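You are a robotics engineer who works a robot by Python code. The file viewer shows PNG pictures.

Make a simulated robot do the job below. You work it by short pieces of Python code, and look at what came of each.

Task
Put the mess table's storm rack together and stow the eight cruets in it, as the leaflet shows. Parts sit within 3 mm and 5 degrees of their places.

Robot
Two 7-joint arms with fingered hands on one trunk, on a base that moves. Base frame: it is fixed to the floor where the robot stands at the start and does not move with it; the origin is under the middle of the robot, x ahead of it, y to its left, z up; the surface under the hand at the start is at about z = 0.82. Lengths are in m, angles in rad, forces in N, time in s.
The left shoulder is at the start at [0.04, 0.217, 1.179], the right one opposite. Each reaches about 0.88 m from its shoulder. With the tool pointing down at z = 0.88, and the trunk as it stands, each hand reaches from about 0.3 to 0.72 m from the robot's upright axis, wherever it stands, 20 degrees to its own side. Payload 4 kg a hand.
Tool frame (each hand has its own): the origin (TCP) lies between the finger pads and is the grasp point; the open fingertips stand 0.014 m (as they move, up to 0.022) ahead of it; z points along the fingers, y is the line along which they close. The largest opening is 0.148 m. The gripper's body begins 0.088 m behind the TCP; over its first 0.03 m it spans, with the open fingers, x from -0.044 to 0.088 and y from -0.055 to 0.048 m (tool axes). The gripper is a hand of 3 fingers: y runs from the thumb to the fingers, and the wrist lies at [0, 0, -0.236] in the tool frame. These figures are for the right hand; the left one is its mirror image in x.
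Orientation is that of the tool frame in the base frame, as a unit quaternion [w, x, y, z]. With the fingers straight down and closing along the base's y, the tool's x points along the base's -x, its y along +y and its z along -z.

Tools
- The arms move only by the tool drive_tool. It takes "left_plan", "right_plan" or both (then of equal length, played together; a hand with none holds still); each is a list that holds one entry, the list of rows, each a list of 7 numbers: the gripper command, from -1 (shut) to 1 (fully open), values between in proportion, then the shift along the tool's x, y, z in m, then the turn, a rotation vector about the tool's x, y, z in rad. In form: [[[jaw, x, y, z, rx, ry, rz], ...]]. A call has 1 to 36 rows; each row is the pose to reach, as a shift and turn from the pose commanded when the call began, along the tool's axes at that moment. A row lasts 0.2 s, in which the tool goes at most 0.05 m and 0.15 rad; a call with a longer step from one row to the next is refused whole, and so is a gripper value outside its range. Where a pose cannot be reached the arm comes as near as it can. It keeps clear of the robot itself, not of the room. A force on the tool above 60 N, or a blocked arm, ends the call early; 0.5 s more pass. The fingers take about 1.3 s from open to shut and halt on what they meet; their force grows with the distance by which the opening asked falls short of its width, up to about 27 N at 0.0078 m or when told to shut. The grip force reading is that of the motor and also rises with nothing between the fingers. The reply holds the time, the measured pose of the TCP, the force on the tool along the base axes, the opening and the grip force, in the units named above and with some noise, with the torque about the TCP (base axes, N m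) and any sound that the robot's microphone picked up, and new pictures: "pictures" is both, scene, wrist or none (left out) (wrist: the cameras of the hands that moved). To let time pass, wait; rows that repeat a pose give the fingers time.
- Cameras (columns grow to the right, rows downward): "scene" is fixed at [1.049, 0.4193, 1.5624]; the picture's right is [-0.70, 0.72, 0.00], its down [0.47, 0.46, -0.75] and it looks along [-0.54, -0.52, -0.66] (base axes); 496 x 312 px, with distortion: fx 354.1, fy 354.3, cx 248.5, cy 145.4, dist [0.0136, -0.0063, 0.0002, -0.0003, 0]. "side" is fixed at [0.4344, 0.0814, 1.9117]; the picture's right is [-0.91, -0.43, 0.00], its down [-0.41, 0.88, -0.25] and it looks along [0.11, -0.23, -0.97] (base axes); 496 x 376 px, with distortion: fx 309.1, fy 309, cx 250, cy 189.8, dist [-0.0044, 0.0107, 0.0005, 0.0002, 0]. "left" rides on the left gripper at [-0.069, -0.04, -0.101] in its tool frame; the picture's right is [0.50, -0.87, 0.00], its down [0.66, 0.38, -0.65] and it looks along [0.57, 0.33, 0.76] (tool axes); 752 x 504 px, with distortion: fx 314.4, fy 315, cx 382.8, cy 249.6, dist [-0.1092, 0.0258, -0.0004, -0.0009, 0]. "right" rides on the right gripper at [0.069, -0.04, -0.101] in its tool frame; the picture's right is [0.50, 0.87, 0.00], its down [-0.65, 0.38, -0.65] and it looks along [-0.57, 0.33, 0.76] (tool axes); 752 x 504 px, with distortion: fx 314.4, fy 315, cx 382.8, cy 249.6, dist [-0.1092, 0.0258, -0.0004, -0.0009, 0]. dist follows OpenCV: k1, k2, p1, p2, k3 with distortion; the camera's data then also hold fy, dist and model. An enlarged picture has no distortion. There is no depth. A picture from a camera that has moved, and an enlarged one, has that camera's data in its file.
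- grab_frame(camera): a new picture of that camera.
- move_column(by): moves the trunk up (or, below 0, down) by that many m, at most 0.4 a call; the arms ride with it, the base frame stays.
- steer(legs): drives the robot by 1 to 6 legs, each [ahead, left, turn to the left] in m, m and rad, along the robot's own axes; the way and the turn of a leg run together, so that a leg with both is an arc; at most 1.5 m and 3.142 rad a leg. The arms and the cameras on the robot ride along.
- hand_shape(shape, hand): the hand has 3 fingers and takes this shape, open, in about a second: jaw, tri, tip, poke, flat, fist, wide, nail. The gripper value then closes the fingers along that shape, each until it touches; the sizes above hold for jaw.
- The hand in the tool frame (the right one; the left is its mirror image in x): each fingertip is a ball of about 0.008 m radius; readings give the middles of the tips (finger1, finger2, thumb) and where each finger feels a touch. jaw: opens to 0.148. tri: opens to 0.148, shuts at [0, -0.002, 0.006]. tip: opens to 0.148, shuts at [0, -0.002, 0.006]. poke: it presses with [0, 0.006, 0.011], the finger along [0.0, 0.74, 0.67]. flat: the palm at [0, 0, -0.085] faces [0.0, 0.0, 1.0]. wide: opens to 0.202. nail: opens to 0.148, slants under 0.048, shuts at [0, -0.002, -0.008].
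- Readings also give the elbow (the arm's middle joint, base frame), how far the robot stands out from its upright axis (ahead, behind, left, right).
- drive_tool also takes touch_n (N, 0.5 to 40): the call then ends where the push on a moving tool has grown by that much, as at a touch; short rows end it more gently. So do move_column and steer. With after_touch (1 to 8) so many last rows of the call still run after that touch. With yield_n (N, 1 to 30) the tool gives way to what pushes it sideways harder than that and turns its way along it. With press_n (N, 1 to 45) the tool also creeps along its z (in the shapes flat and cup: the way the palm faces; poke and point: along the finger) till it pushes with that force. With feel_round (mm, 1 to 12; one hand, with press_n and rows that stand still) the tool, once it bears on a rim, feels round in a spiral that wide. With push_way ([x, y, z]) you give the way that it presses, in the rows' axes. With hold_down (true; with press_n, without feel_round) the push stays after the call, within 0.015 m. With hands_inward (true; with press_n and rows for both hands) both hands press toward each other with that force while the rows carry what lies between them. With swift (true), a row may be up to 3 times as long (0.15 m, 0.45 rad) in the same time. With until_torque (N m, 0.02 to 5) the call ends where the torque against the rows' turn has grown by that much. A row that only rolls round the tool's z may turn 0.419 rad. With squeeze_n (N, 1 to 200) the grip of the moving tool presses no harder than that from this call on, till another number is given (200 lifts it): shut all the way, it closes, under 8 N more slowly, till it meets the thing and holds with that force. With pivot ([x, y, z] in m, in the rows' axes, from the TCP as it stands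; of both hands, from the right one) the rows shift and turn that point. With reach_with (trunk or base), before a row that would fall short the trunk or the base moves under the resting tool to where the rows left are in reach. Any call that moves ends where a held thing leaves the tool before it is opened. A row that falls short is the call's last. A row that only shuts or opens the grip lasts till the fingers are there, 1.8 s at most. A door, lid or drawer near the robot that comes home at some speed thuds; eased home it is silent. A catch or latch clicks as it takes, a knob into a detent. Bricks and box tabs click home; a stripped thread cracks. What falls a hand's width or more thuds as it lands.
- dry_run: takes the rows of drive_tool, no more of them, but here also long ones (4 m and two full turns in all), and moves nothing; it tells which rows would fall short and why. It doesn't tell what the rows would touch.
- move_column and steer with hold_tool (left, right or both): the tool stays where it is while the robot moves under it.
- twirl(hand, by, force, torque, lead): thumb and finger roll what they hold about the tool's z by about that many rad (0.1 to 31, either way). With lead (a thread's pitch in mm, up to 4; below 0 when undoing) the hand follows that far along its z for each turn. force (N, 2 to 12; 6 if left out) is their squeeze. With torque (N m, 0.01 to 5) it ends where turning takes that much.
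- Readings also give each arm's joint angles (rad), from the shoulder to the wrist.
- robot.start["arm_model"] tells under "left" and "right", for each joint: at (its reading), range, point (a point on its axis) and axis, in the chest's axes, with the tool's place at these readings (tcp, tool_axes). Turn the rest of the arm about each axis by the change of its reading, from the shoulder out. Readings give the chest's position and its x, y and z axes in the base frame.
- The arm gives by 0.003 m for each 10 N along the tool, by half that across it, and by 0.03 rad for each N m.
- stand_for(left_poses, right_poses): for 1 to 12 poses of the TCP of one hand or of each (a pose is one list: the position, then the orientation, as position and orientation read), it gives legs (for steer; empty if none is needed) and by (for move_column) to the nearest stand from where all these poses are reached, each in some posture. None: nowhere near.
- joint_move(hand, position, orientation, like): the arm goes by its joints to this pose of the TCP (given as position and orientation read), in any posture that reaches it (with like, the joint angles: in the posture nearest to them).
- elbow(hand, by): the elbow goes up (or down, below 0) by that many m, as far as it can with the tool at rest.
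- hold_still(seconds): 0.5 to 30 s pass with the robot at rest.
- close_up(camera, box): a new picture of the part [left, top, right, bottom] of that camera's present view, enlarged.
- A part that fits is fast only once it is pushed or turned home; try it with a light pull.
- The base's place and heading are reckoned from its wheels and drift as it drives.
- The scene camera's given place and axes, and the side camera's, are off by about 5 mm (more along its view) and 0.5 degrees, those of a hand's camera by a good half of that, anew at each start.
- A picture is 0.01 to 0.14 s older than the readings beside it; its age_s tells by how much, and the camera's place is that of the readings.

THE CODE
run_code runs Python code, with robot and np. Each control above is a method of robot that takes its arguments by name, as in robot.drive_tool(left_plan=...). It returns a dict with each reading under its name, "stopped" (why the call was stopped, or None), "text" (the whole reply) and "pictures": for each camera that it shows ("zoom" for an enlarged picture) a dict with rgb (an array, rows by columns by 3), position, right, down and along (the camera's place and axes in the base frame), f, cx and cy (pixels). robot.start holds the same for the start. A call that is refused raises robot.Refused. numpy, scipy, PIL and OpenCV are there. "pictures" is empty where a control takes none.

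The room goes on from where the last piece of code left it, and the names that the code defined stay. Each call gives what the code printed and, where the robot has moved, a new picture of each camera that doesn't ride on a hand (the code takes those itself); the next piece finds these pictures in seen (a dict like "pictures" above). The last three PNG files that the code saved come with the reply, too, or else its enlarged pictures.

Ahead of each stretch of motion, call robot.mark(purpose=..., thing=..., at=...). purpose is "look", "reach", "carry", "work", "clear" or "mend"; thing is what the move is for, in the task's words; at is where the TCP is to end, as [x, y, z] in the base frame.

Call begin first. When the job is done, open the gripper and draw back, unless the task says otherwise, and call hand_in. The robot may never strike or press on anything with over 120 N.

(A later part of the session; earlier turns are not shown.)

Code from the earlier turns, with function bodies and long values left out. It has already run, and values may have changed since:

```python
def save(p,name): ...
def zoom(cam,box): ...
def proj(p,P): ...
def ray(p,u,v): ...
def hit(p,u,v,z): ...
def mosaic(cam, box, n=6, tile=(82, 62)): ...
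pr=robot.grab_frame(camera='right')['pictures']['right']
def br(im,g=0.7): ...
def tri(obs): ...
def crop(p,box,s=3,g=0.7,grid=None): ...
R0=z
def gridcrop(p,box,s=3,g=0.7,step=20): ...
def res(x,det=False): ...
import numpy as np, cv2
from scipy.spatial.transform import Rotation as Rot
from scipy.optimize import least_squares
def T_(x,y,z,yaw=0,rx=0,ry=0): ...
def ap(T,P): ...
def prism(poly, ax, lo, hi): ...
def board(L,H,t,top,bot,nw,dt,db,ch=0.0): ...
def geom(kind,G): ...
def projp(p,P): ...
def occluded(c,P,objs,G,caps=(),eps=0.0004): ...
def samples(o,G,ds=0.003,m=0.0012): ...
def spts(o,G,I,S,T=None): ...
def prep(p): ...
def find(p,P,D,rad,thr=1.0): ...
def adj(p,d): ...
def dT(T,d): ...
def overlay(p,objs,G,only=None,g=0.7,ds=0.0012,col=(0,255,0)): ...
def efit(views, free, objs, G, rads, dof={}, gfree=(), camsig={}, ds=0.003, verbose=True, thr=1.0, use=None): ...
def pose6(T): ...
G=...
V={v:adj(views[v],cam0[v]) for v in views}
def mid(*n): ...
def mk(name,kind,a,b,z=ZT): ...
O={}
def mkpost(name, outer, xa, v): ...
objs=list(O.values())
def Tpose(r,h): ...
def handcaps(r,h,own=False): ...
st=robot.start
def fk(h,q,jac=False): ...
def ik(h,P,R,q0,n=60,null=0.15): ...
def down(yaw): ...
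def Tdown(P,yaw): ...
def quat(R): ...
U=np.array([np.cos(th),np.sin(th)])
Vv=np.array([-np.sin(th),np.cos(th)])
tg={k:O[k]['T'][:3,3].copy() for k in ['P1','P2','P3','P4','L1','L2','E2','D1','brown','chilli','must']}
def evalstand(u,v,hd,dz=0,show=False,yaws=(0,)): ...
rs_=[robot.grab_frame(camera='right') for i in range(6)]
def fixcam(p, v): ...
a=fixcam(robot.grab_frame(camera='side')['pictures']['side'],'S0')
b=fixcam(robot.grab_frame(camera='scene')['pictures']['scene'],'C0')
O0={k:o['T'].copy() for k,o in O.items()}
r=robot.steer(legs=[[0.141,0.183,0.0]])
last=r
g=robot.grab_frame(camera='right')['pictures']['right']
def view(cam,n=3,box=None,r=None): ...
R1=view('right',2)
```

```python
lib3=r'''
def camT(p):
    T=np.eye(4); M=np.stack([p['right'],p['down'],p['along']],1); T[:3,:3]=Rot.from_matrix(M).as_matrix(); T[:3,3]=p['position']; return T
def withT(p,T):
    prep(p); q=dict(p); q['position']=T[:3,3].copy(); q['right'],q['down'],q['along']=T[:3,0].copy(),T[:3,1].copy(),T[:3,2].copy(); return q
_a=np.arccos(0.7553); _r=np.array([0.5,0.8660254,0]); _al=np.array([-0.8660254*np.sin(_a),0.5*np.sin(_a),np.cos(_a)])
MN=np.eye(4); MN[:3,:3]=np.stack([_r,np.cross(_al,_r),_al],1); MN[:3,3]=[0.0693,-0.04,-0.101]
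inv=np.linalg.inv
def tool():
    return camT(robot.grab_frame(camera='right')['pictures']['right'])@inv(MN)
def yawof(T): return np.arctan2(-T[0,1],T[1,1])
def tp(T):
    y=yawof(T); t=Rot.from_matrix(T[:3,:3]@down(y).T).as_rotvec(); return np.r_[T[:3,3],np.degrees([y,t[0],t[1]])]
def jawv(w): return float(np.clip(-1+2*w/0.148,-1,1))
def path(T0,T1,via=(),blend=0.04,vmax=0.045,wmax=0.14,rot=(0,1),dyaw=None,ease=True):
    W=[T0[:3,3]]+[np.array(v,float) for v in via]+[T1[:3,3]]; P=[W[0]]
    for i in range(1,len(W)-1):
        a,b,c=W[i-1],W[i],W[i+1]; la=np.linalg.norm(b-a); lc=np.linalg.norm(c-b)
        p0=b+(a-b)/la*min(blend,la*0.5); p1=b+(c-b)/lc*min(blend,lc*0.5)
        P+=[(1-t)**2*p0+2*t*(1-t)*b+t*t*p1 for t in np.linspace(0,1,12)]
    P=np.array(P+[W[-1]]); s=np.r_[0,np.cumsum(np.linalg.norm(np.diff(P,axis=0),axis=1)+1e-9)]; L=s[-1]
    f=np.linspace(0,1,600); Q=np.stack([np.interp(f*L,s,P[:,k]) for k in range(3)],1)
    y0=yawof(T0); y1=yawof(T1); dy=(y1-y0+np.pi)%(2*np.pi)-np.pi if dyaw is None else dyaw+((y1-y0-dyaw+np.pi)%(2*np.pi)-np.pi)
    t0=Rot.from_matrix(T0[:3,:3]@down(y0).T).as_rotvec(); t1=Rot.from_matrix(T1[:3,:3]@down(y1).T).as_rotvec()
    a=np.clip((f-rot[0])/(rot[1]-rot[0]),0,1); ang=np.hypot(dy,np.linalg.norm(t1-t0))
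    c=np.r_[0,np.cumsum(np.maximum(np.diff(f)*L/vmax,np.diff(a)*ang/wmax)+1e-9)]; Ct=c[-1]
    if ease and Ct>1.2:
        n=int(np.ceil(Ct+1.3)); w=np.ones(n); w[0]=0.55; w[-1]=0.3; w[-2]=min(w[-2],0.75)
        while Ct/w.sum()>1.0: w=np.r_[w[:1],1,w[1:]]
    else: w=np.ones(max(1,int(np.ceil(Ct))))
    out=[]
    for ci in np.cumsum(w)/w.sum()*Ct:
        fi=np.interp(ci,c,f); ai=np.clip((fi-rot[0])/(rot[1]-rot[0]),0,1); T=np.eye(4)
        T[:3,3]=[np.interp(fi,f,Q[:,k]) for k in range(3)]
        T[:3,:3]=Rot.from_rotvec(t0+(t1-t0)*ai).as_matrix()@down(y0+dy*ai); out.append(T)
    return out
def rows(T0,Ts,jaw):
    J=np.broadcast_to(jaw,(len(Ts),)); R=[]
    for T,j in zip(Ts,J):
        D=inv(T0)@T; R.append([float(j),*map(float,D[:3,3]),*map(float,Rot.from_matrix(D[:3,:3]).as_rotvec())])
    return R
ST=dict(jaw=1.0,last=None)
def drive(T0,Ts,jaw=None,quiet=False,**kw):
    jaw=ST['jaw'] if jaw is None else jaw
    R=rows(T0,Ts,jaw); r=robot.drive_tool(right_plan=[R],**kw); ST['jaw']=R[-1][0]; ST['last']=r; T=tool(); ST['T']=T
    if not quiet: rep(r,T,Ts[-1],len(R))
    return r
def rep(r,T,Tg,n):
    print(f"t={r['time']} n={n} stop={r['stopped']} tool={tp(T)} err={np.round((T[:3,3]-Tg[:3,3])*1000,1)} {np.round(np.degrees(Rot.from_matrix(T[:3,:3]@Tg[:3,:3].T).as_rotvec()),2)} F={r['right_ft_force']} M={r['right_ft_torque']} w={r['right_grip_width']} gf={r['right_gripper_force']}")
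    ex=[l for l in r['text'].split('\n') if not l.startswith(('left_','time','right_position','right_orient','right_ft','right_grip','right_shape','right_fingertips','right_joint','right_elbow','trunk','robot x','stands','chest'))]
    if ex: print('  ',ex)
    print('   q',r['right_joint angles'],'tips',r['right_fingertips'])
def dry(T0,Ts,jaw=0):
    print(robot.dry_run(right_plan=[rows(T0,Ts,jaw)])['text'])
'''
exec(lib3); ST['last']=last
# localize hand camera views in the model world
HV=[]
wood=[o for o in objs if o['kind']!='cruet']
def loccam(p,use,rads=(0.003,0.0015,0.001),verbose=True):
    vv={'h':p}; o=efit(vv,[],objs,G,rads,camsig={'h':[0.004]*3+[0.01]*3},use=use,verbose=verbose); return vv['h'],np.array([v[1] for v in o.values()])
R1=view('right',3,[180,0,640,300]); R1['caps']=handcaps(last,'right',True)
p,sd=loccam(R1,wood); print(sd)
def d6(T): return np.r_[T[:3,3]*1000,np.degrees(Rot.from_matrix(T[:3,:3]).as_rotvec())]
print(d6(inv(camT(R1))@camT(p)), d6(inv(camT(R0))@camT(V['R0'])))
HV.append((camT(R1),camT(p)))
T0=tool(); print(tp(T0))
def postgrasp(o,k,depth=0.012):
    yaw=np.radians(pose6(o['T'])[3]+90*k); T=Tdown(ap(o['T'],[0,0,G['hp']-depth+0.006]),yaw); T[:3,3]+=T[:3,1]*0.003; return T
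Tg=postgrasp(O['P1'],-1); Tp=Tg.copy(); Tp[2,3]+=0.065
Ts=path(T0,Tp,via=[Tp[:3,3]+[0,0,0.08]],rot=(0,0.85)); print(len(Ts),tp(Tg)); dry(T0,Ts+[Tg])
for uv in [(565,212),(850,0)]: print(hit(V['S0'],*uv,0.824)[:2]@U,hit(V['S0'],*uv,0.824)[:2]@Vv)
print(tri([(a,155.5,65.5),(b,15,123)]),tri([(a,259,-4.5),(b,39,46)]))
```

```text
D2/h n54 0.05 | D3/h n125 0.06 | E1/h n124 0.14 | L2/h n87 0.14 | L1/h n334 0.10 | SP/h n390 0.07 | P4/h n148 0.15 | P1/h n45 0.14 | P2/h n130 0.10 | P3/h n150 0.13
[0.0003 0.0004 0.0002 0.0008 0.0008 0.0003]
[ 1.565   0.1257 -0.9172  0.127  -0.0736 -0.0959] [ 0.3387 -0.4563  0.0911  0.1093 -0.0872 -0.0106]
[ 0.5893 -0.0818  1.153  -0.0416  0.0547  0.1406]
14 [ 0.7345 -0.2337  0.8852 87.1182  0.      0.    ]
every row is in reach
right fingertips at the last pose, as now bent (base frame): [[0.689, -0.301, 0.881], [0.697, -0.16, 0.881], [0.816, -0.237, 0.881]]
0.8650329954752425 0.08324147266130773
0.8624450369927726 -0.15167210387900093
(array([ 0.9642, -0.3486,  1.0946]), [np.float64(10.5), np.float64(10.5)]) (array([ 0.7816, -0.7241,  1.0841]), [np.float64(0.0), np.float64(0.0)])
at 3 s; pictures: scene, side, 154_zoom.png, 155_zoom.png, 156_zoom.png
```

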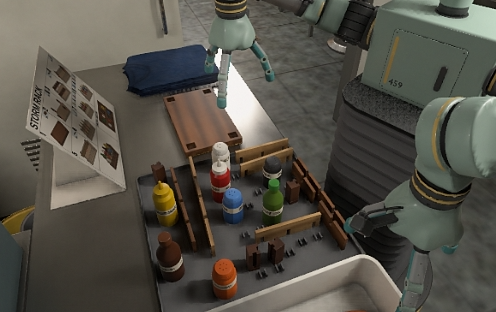

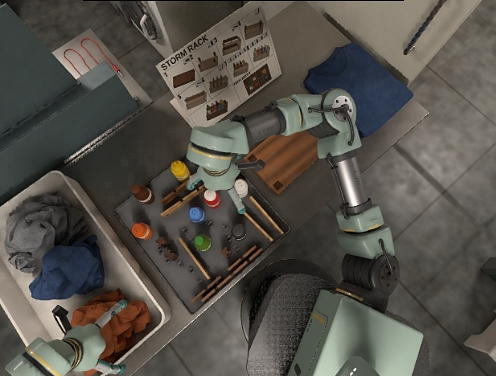

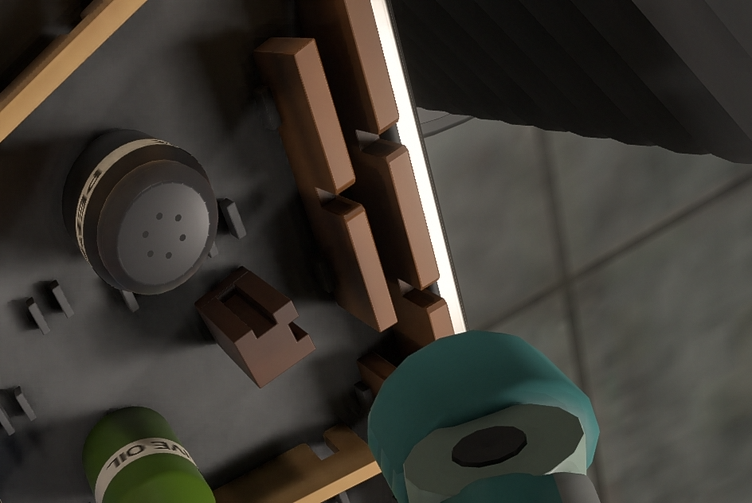

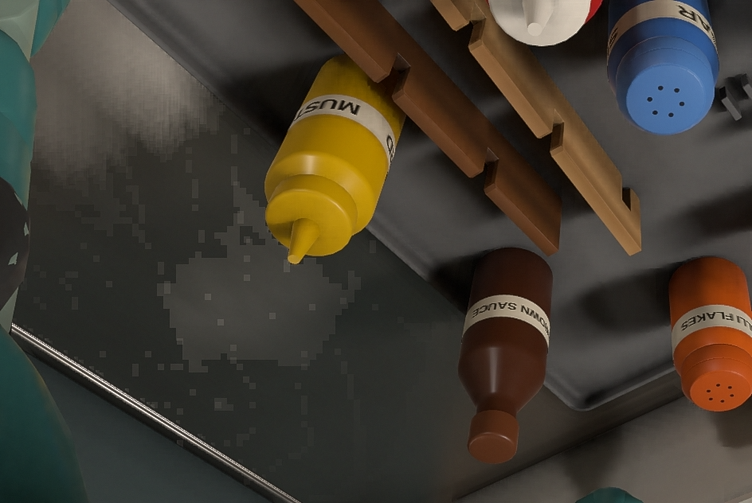

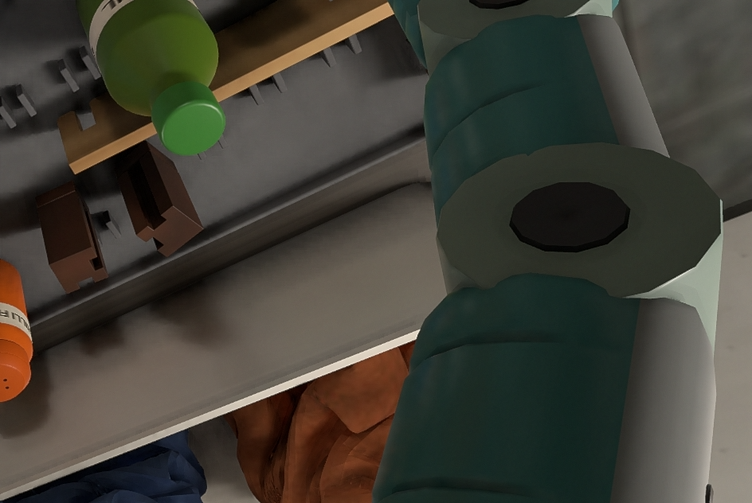

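```python
robot.mark(purpose='reach',thing='corner post',at=Tg[:3,3].tolist())
J=np.interp(np.arange(len(Ts)),[0,len(Ts)-5],[0.9,jawv(0.052)])
r=drive(T0,Ts,J)
H1=view('right',2); H1['caps']=handcaps(r,'right',True); save(overlay(H1,objs,G),'a.png')
def fview(cam,P,rad,n=6):
    v={'scene':'C0','side':'S0'}[cam]; g=robot.grab_frame(camera=cam)['pictures'][cam]
    P=np.atleast_2d(P); uv=projp(g,P); k=rad*g['f']/((P[0]-g['position'])@g['along']); H,W=g['rgb'].shape[:2]
    box=[max(0,uv[:,0].min()-k),max(0,uv[:,1].min()-k),min(W,uv[:,0].max()+k),min(H,uv[:,1].max()+k)]
    p=withT(view(cam,n,box),camT(V[v])); p['caps']=handcaps(ST['last'],'right')+handcaps(ST['last'],'left'); return p
c=fview('scene',ST['T'][:3,3]+[0,0,0.03],0.15); save(br(c),'b.png')
```

```text
t=5.9 n=14 stop=None tool=[ 0.7346 -0.2333  0.9515 86.9622 -0.1716 -0.0735] err=[0.  0.4 1.3] [-0.17 -0.07 -0.16] F=[0.0, 0.2, -0.7] M=[0.01, 0.04, -0.01] w=0.0515 gf=0.0
   ["right joints allow a turn about the tool's z of: [3.491, -2.793]"]
   q [1.723, 0.796, -1.85, 1.079, -1.946, 1.766, -0.236] tips [[0.0288, 0.0157, 0.0058], [-0.0292, 0.0163, 0.0058], [0.0008, -0.0331, 0.0064]]
at 6 s; pictures: scene, side, a.png, b.png
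```

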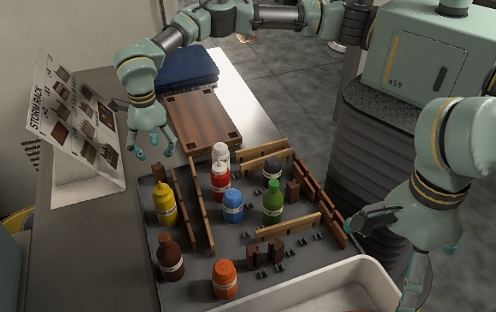

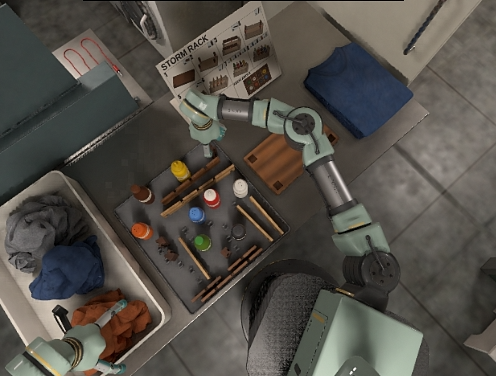

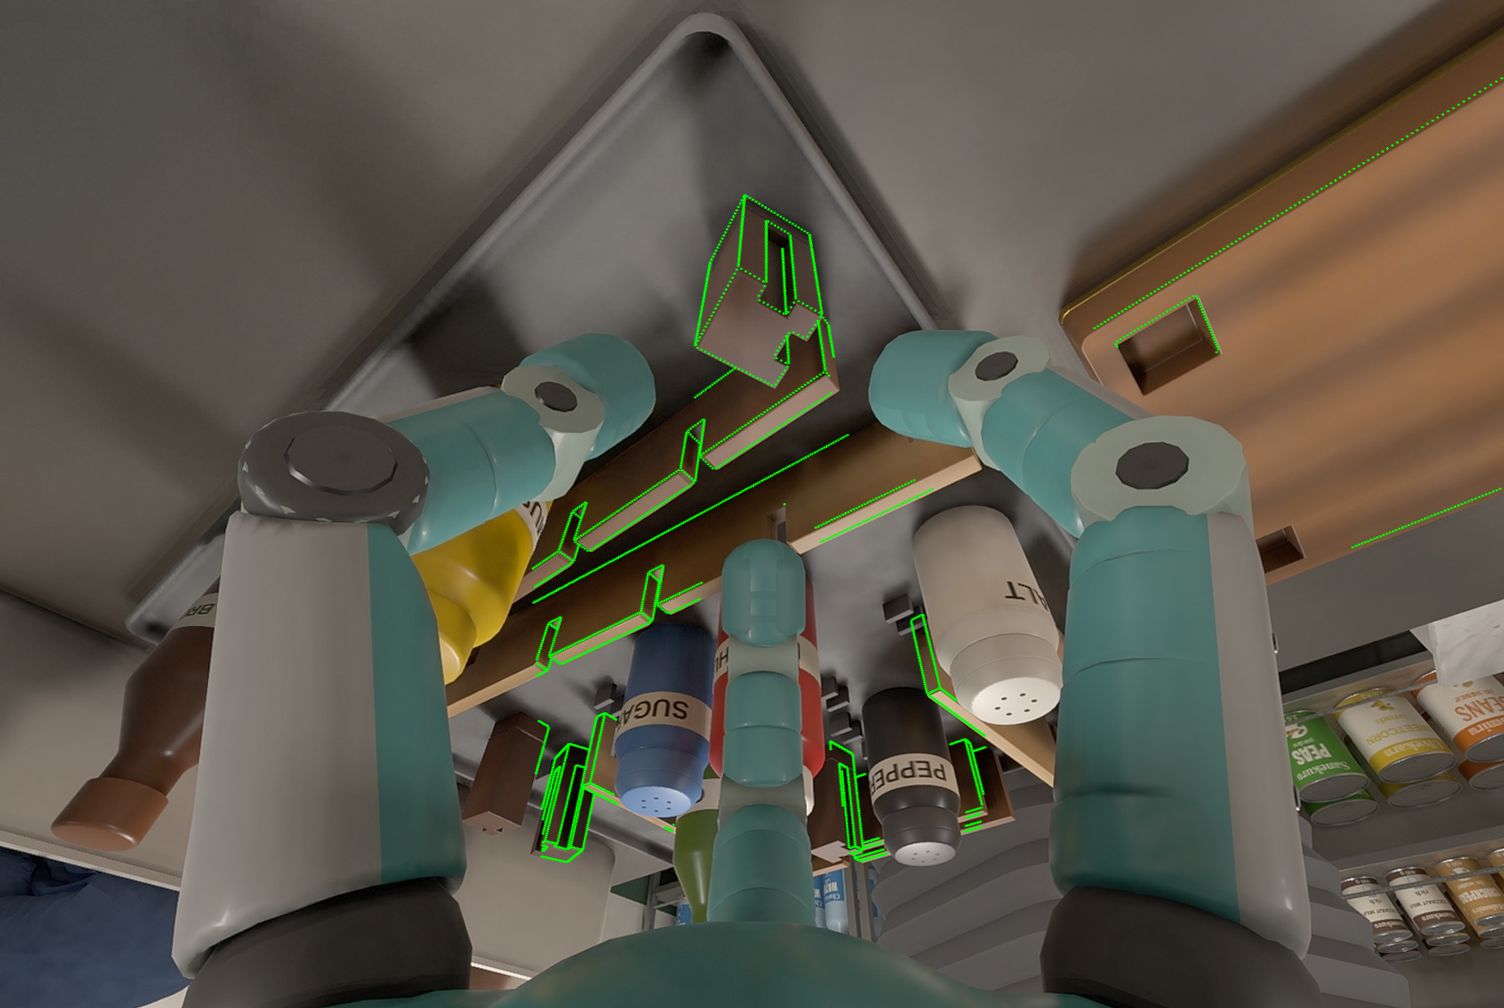

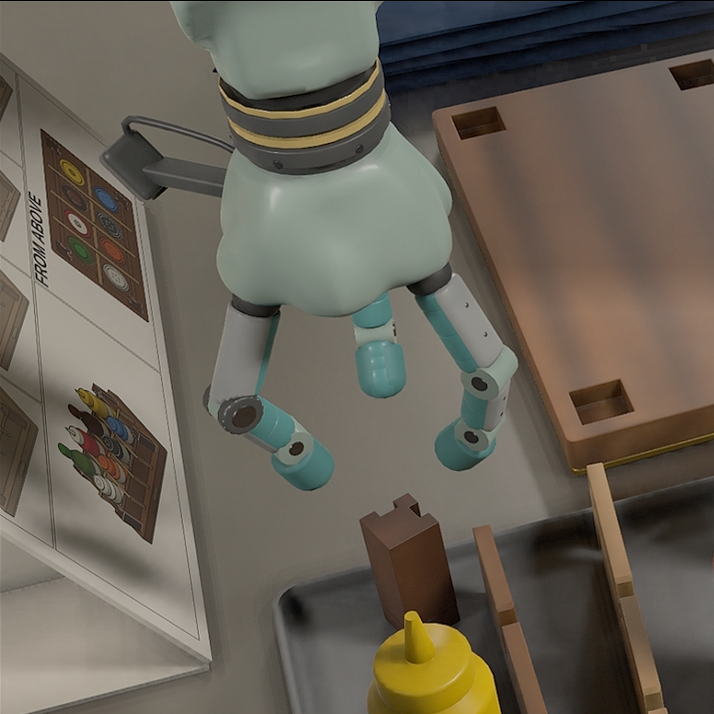

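```python
def hit_plane(p,u,v,P0,n):
    d=ray(p,u,v); return p['position']+d*((P0-p['position'])@n)/(d@n)
def intool(p): return withT(p,MN)
for nm,pic,f1,thb in (('open',R1 if 0 else None,None,None),):
    pass
Ht=intool(H1); full=dict(Ht)
for nm,dirn,uvs in (('f1',np.array([0.866,0.5,0]),[(1152,467),(995,366),(1267,459),(1222,288)]),('th',np.array([0,-1.,0]),[(340,455),(555,395),(255,455),(295,286)])):
    n=np.cross(dirn,[0,0,1]); n*=np.sign(n@MN[:3,3])
    for uv in uvs:
        P=hit_plane(Ht,*uv,n*0.009,n); print(nm,uv,round(P@dirn,4),round(P[2],4))
def fingerchain(rr):
    # knuckle, distal joint, tip as (r,z) for a tip radius rr
    k=np.array([np.interp(rr,[0.008,0.0333,0.082],[0.052,0.062,0.074]),-0.040]); t=np.array([rr,0.006]); return k,t
def owncaps(r,T):
    C=[]
    for tip in np.array(r['right_fingertips']):
        d=tip[:2]/np.linalg.norm(tip[:2]); k,t=fingerchain(np.linalg.norm(tip[:2]))
        C+=[(ap(T,np.r_[d*0.036,-0.09]),ap(T,np.r_[d*k[0],k[1]]),0.013),(ap(T,np.r_[d*k[0],k[1]]),ap(T,tip),0.0125)]
    return C
H1['caps']=owncaps(r,ST['T'])
p,sd=loccam(H1,wood,rads=(0.002,0.001,0.0007)); print(sd); HV.append((camT(H1),camT(p))); print(d6(inv(camT(H1))@camT(p)))
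def v6(x): return dT(np.eye(4),np.asarray(x,float))
CEN=T_(0.6,-0.1,0.87)
def handeye(HV,verbose=True):
    def f(x):
        D=v6(x[:6]); W=CEN@v6(x[6:12])@inv(CEN); r=[]
        for Trep,Tm in HV:
            A=W@Tm; A[:3,3]=CEN[:3,3]+(A[:3,3]-CEN[:3,3])*(1+x[12]); B=Trep@D
            e=inv(B)@A; pt=np.array([0,0,0.2]); r+=list((ap(e,pt)-pt)/0.0003)+list(Rot.from_matrix(e[:3,:3]).as_rotvec()/0.001)
        return np.r_[r,x[:3]/0.002,x[3:6]/0.004,x[6:9]/0.003,x[9:12]/0.003,x[12]/0.003]
    s=least_squares(f,np.zeros(13),x_scale=0.001); x=s.x; sd=np.sqrt(np.diag(inv(s.jac.T@s.jac)))
    if verbose: print('mount',x[:6]*1000,'\nworld',x[6:]*1000,'\nsd',sd*1000,'\nres',s.fun[:-13].reshape(-1,6).round(1))
    return x
x=handeye(HV)
z=zoom('right',[320,70,445,200]); save(br(z),'a.png')
```

```text
f1 (1152, 467) 0.0561 -0.0445
f1 (995, 366) 0.0467 -0.0128
f1 (1267, 459) 0.0653 -0.049
f1 (1222, 288) 0.0763 -0.0183
th (340, 455) 0.06 -0.0448
th (555, 395) 0.0424 -0.0179
th (255, 455) 0.0661 -0.0489
th (295, 286) 0.0776 -0.0191
base/h n74 0.27 | D2/h n71 0.05 | D3/h n50 0.18 | E1/h n57 0.18 | L2/h n88 0.16 | L1/h n184 0.10 | SP/h n235 0.11 | P4/h n106 0.20 | P1/h n152 0.10 | P2/h n39 0.42 | P3/h n151 0.22
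[0.0001 0.0001 0.0002 0.0005 0.0005 0.0002]
[ 0.2926 -0.584   0.0056  0.0807 -0.1402 -0.1709]
mount [ 0.8127 -0.5186 -0.2316  2.5773 -2.1277 -2.3972] 
world [ 0.1502 -1.173   0.3615 -1.2398 -0.147  -0.1197 -3.0275] 
sd [0.6177 1.1419 1.3354 0.9597 1.6872 1.8923 0.4248 0.4744 1.7145 0.9361 0.9456 2.3196 1.7214] 
res [[ 0.1  0.3 -0.3  0.1 -0.1  0.1]
 [-0.  -0.3  0.3  0.  -0.1 -0.2]]
at 6 s; pictures: a.png
```

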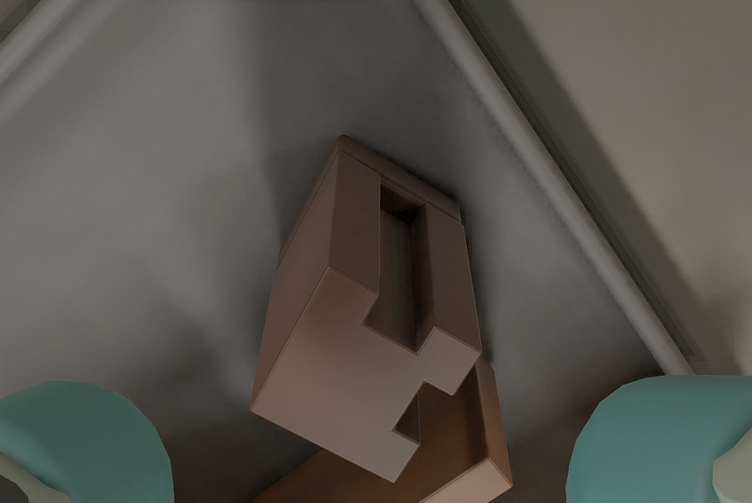

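```python
lib4=r'''
CAL=dict(x=x.copy())
def rep2m(T):
    x=CAL['x']; W=CEN@v6(x[6:12])@inv(CEN); A=T.copy(); A[:3,3]=CEN[:3,3]+(A[:3,3]-CEN[:3,3])/(1+x[12]); return inv(W)@A
def MC(): return MN@v6(CAL['x'][:6])
def tool():
    ST['rep']=camT(robot.grab_frame(camera='right')['pictures']['right']); return rep2m(ST['rep']@inv(MN))
def hview(n=2,box=None):
    p=view('right',n,box); Trep=camT(p); T=rep2m(Trep@inv(MN)); q=withT(p,T@MC()); q['rep']=Trep; q['tool']=T; q['caps']=owncaps(ST['last'],T); return q
def hbox(P,rad):
    T=ST['T']@MC(); g=dict(position=T[:3,3],right=T[:3,0],down=T[:3,1],along=T[:3,2],f=314.4,cx=382.8,cy=249.6)
    P=np.atleast_2d(P); uv=projp(g,P); k=rad*314.4/((P-g['position'])@g['along']).min()
    return [max(0,uv[:,0].min()-k),max(0,uv[:,1].min()-k),min(752,uv[:,0].max()+k),min(504,uv[:,1].max()+k)]
def up(T,dz):
    U_=T.copy(); U_[2,3]+=dz; return U_
def blank(): save(np.zeros((8,8,3),np.uint8),'a.png')
'''
exec(lib4)
T0=tool(); print(tp(T0),tp(Tg))
Ts=path(T0,Tg,vmax=0.03); n=len(Ts)
r=drive(T0,Ts+[Tg,Tg,Tg],[ST['jaw']]*n+[jawv(0.038),-1,-1],squeeze_n=14)
H=hview(3,[200,80,570,420]); save(overlay(H,objs,G,only=[O['P1']]),'a.png')
c=fview('scene',ST['T'][:3,3],0.08); save(overlay(c,objs,G,only=[O['P1']]),'b.png')
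```

```text
[ 0.7348 -0.2326  0.9512 86.969  -0.1005 -0.0651] [ 0.7345 -0.2337  0.8852 87.1182  0.      0.    ]
t=11.0 n=7 stop=None tool=[ 0.7344 -0.2333  0.8846 86.9953 -0.1359 -0.0464] err=[-0.2  0.4 -0.6] [-0.14 -0.05 -0.12] F=[-0.2, -0.2, 0.5] M=[0.04, -0.03, -0.01] w=0.0138 gf=14.0
   ['right_mean force: [-0.13, 0.04, 0.05]', 'right_touch: [[0.0119, 0.0083, 0.0037], [-0.0139, 0.0106, 0.0044], [0.0001, 0.0046, 0.0042]]', "right joints allow a turn about the tool's z of: [3.316, -2.793]"]
   q [1.585, 0.792, -1.817, 1.059, -1.937, 1.632, -0.185] tips [[0.017, 0.0081, 0.0043], [-0.0197, 0.0104, 0.0038], [0.001, 0.0, 0.0039]]
at 11 s; pictures: scene, side, a.png, b.png
```

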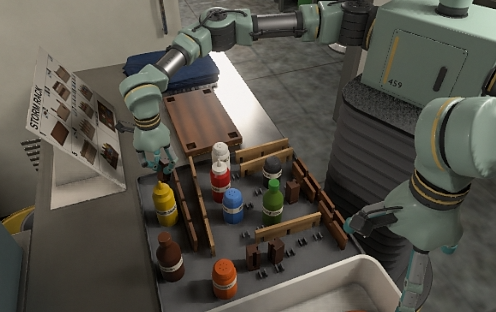

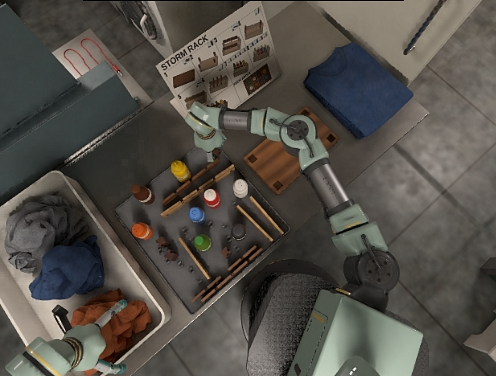

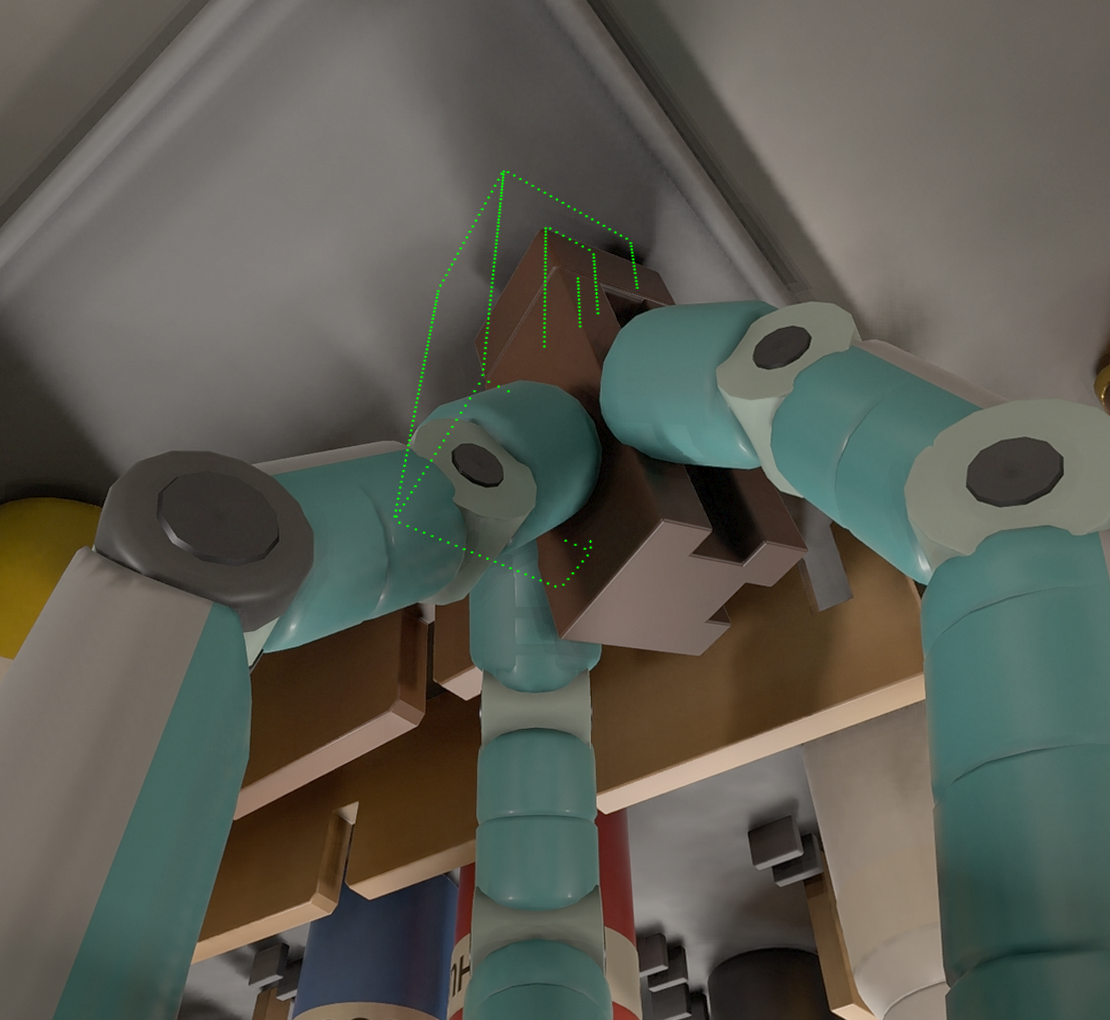

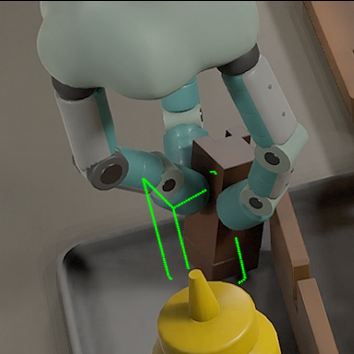

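```python
def pnp(o,obs):
    def f(x):
        T=dT(o['T'],x); return np.concatenate([projp(p,ap(T,X))[0]-uv for p,X,uv in obs])
    s=least_squares(f,np.zeros(6),x_scale=0.001); o['T']=dT(o['T'],s.x); return s.fun
w=G['w']/2;hp=G['hp']
print(pnp(O['P1'],[(H,[-w,-w,hp],(561,637)),(H,[-w,w,hp],(664,520)),(H,[w,w,hp],(805,550)),(H,[w,-w,hp],(699,655)),(H,[-w,w,0],(543,227)),(H,[-w,-w,0],(474,343))]))
FREE=[0.01]*3+[0.2]*3
out=efit({'h':H,'c':c},[O['P1']],objs,G,[0.001,0.0005],dof={'P1':FREE},ds=0.0015)
print(pose6(O['P1']['T'])); I=inv(ST['T'])@O['P1']['T']; print(I, ap(O['P1']['T'],[[-w,-w,0],[w,-w,0],[w,w,0],[-w,w,0]]))
save(overlay(H,objs,G,only=[O['P1'],O['L1']]),'a.png'); save(cv2.resize(overlay(c,objs,G,only=[O['P1'],O['L1']]),None,fx=2,fy=2),'b.png')
```

```text
[-0.7178 -0.1363 -0.3413  0.0858  1.9757  0.6676 -0.6608 -1.3863 -0.369   1.0556  0.0152 -0.3412]
P1/h n87 0.05 | P1/c n35 0.28
[  0.7295  -0.2318   0.8321 178.4797   1.3205  16.3816]
[[ 0.0242  0.9996 -0.0137 -0.0013]
 [ 0.9593 -0.0194  0.2816  0.005 ]
 [ 0.2812 -0.0199 -0.9594  0.0525]
 [ 0.      0.      0.      1.    ]] [[ 0.7423 -0.2193  0.8354]
 [ 0.7176 -0.2187  0.8282]
 [ 0.7168 -0.2443  0.8287]
 [ 0.7414 -0.245   0.836 ]]
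at 11 s; pictures: a.png, b.png
```

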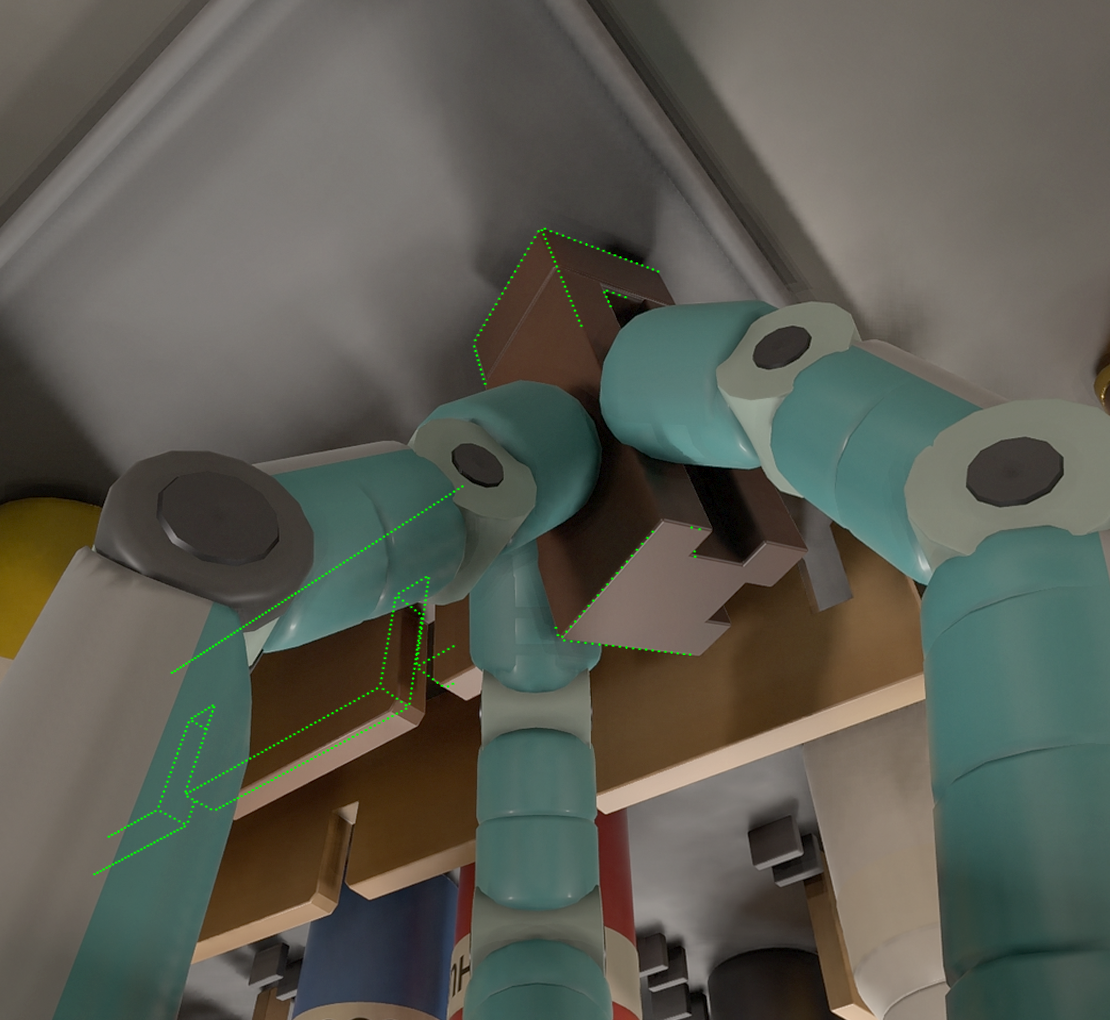

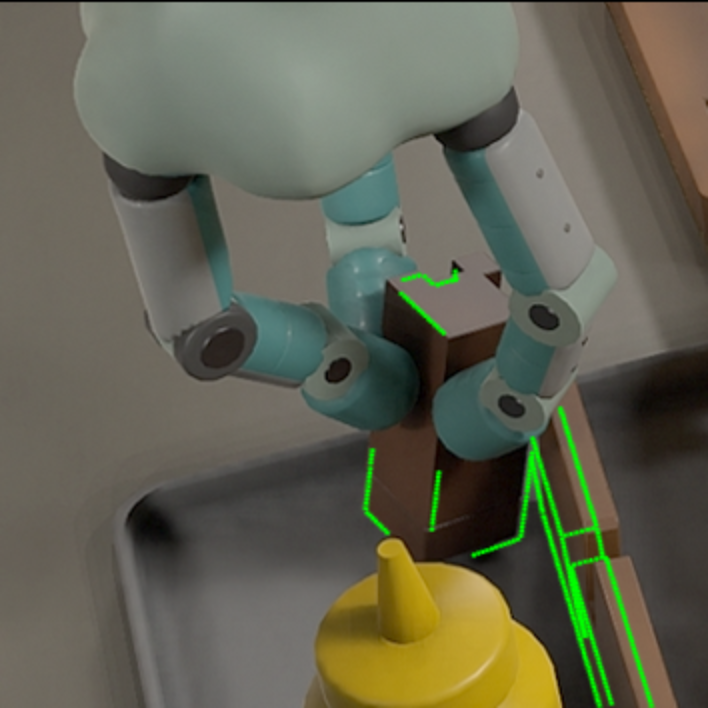

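```python
c2=fview('scene',ap(O['L1']['T'],[[-0.13,0,0.02],[0.16,0,0.02]]),0.06); s2=fview('side',ap(O['L1']['T'],[[-0.13,0,0.02],[0.16,0,0.02]]),0.05)
H2=hview(2)
print(pose6(O['L1']['T']))
out=efit({'c':c2,'s':s2},[O['L1'],O['SP']],objs,G,[0.003,0.002,0.001],dof={'L1':[0.01,0.01,0.002,0.1,0.1,0.1]})
print(pose6(O['L1']['T']),pose6(O['SP']['T']))
save(overlay(c2,objs,G,only=[O['P1'],O['L1'],O['SP']]),'a.png'); save(overlay(s2,objs,G,only=[O['P1'],O['L1']]),'b.png'); save(br(H2),'c.png')
print(ap(inv(O['L1']['T'])@O['P1']['T'],[[w,-w,0],[w,-w,0.045],[w,-w,hp],[w,w,0.045]]))
```

```text
[   0.7575   -0.1062    0.8258 -114.6003    0.        0.    ]
L1/c n235 0.12 | L1/s n281 0.15 | SP/c n403 0.08 | SP/s n402 0.08
[   0.7572   -0.1061    0.8265 -114.6305   -3.4814    0.0517] [   0.7148   -0.0843    0.8259 -118.6431    0.        0.    ]
[[ 0.1189  0.0108  0.0024]
 [ 0.1229 -0.0039  0.0447]
 [ 0.1246 -0.0105  0.0637]
 [ 0.1466  0.006   0.0459]]
at 11 s; pictures: a.png, b.png, c.png
```

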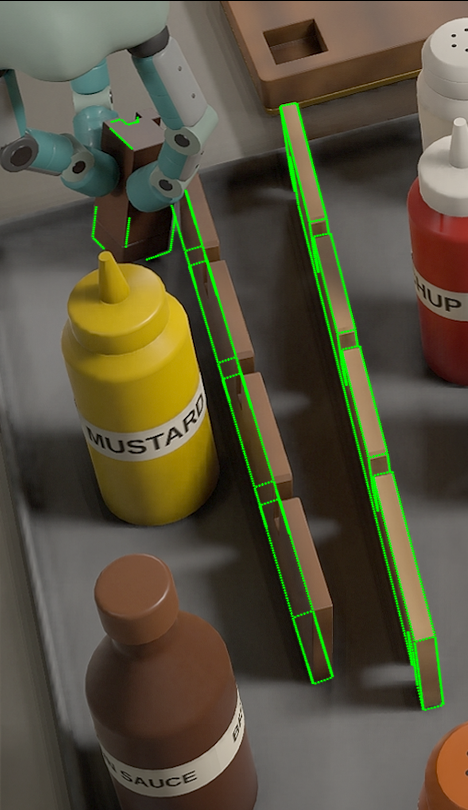

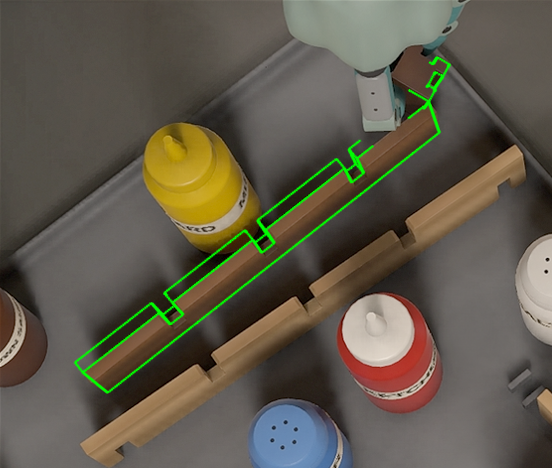

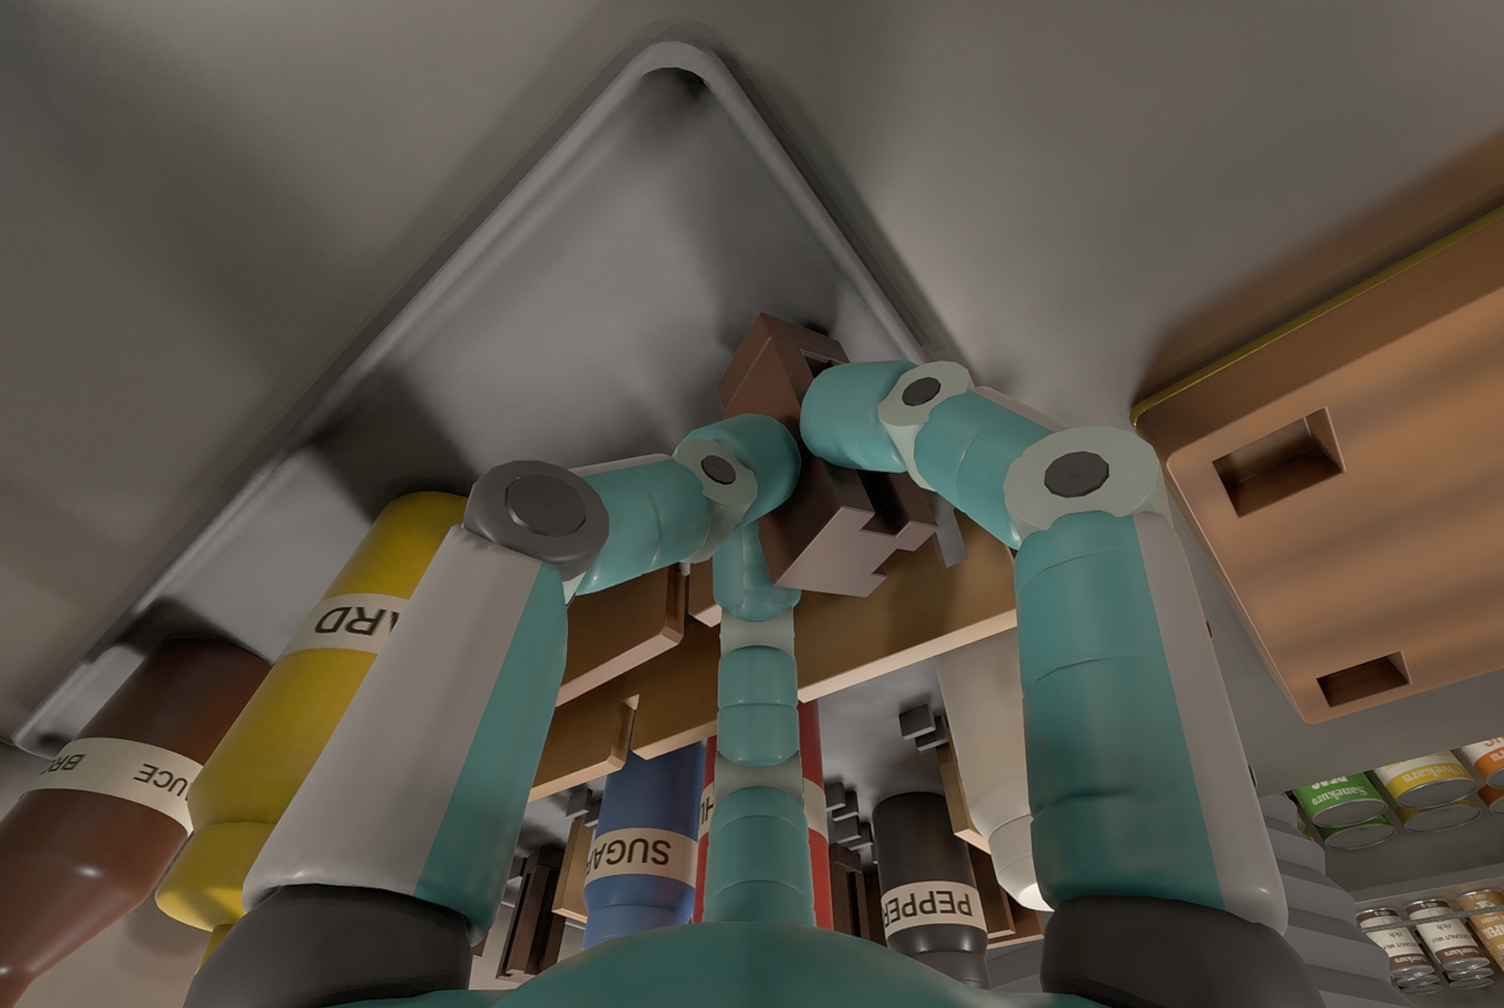

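```python
O['L1']['T']=O0['L1']@T_(0,0,0.0005,0,np.radians(6),0)
out=efit({'c':c2,'s':s2,'h':H2},[O['L1']],objs,G,[0.0015,0.001],dof={'L1':[0.01,0.01,0.002,0.1,0.1,0.1]})
print(pose6(O['L1']['T']))
INH=inv(ST['T'])@O['P1']['T']
T0=tool(); away=np.r_[U,0]
Ts=[]
for d,dz in ((0.0015,0.001),(0.0035,0.002),(0.0055,0.003),(0.0075,0.005),(0.009,0.008),(0.010,0.014),(0.010,0.024)):
    T=T0.copy(); T[:3,3]+=away*d+[0,0,dz]; Ts.append(T)
robot.mark(purpose='mend',thing='corner post',at=Ts[-1][:3,3].tolist())
r=drive(T0,Ts)
def infit(o,INH,extra=None,rads=(0.002,0.001,0.0005),n=3,box=(200,60,570,420),show=True,gfree=()):
    H=hview(n,list(box)); o['T']=H['tool']@INH; vv={'h':H}
    if extra: vv.update(extra)
    out=efit(vv,[o],objs,G,list(rads),dof={o['name']:FREE},ds=0.0015,gfree=gfree)
    I=inv(H['tool'])@o['T']; print(o['name'],pose6(o['T']),'slip',d6(inv(INH)@I).round(2),'sd',np.round([v[1]*1000 for v in out.values()],2))
    if show: save(overlay(H,objs,G),'a.png')
    return I,H
INH,H=infit(O['P1'],INH)
O['L1']['T']=O0['L1'].copy()
c2=fview('scene',ap(O['L1']['T'],[[-0.13,0,0.02],[0.16,0,0.02]]),0.06); s2=fview('side',ap(O['L1']['T'],[[-0.13,0,0.02],[0.16,0,0.02]]),0.05)
out=efit({'c':c2,'s':s2},[O['L1']],objs,G,[0.002,0.001],dof={'L1':[0.01,0.01,0.002,0.1,0.1,0.1]}); print(pose6(O['L1']['T']))
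save(overlay(c2,objs,G,only=[O['P1'],O['L1'],O['SP']]),'b.png')
```

```text
L1/c n317 0.08 | L1/s n255 0.09 | L1/h n83 0.16
[   0.7576   -0.1058    0.8266 -114.6246    6.1264   -0.0896]
t=12.9 n=7 stop=None tool=[ 0.7418 -0.2358  0.9096 87.032  -0.2269 -0.0534] err=[-1.7  1.6  1. ] [-0.09 -0.01  0.04] F=[0.0, 0.5, 0.2] M=[0.01, 0.03, -0.03] w=0.0131 gf=14.4
   ['right_touch: [[0.0121, 0.009, 0.0052], [-0.013, 0.0101, 0.004], [-0.0006, 0.0064, 0.0036]]', "right joints allow a turn about the tool's z of: [3.316, -2.618]"]
   q [1.634, 0.773, -1.831, 1.012, -1.932, 1.688, -0.239] tips [[0.0173, 0.0096, 0.004], [-0.0196, 0.0102, 0.004], [0.001, 0.0, 0.0039]]
P1/h n84 0.04
P1 [  0.7359  -0.2338   0.8562 178.0526   1.0083  16.1862] slip [ 1.21 -0.63 -0.52 -0.27 -0.21 -0.47] sd [ 0.2   0.31  0.75 10.76  5.66  9.7 ]
L1/c n332 0.07 | L1/s n338 0.07
[   0.7576   -0.106     0.8258 -114.6258    0.0721   -0.0058]
at 13 s; pictures: scene, side, a.png, b.png
```

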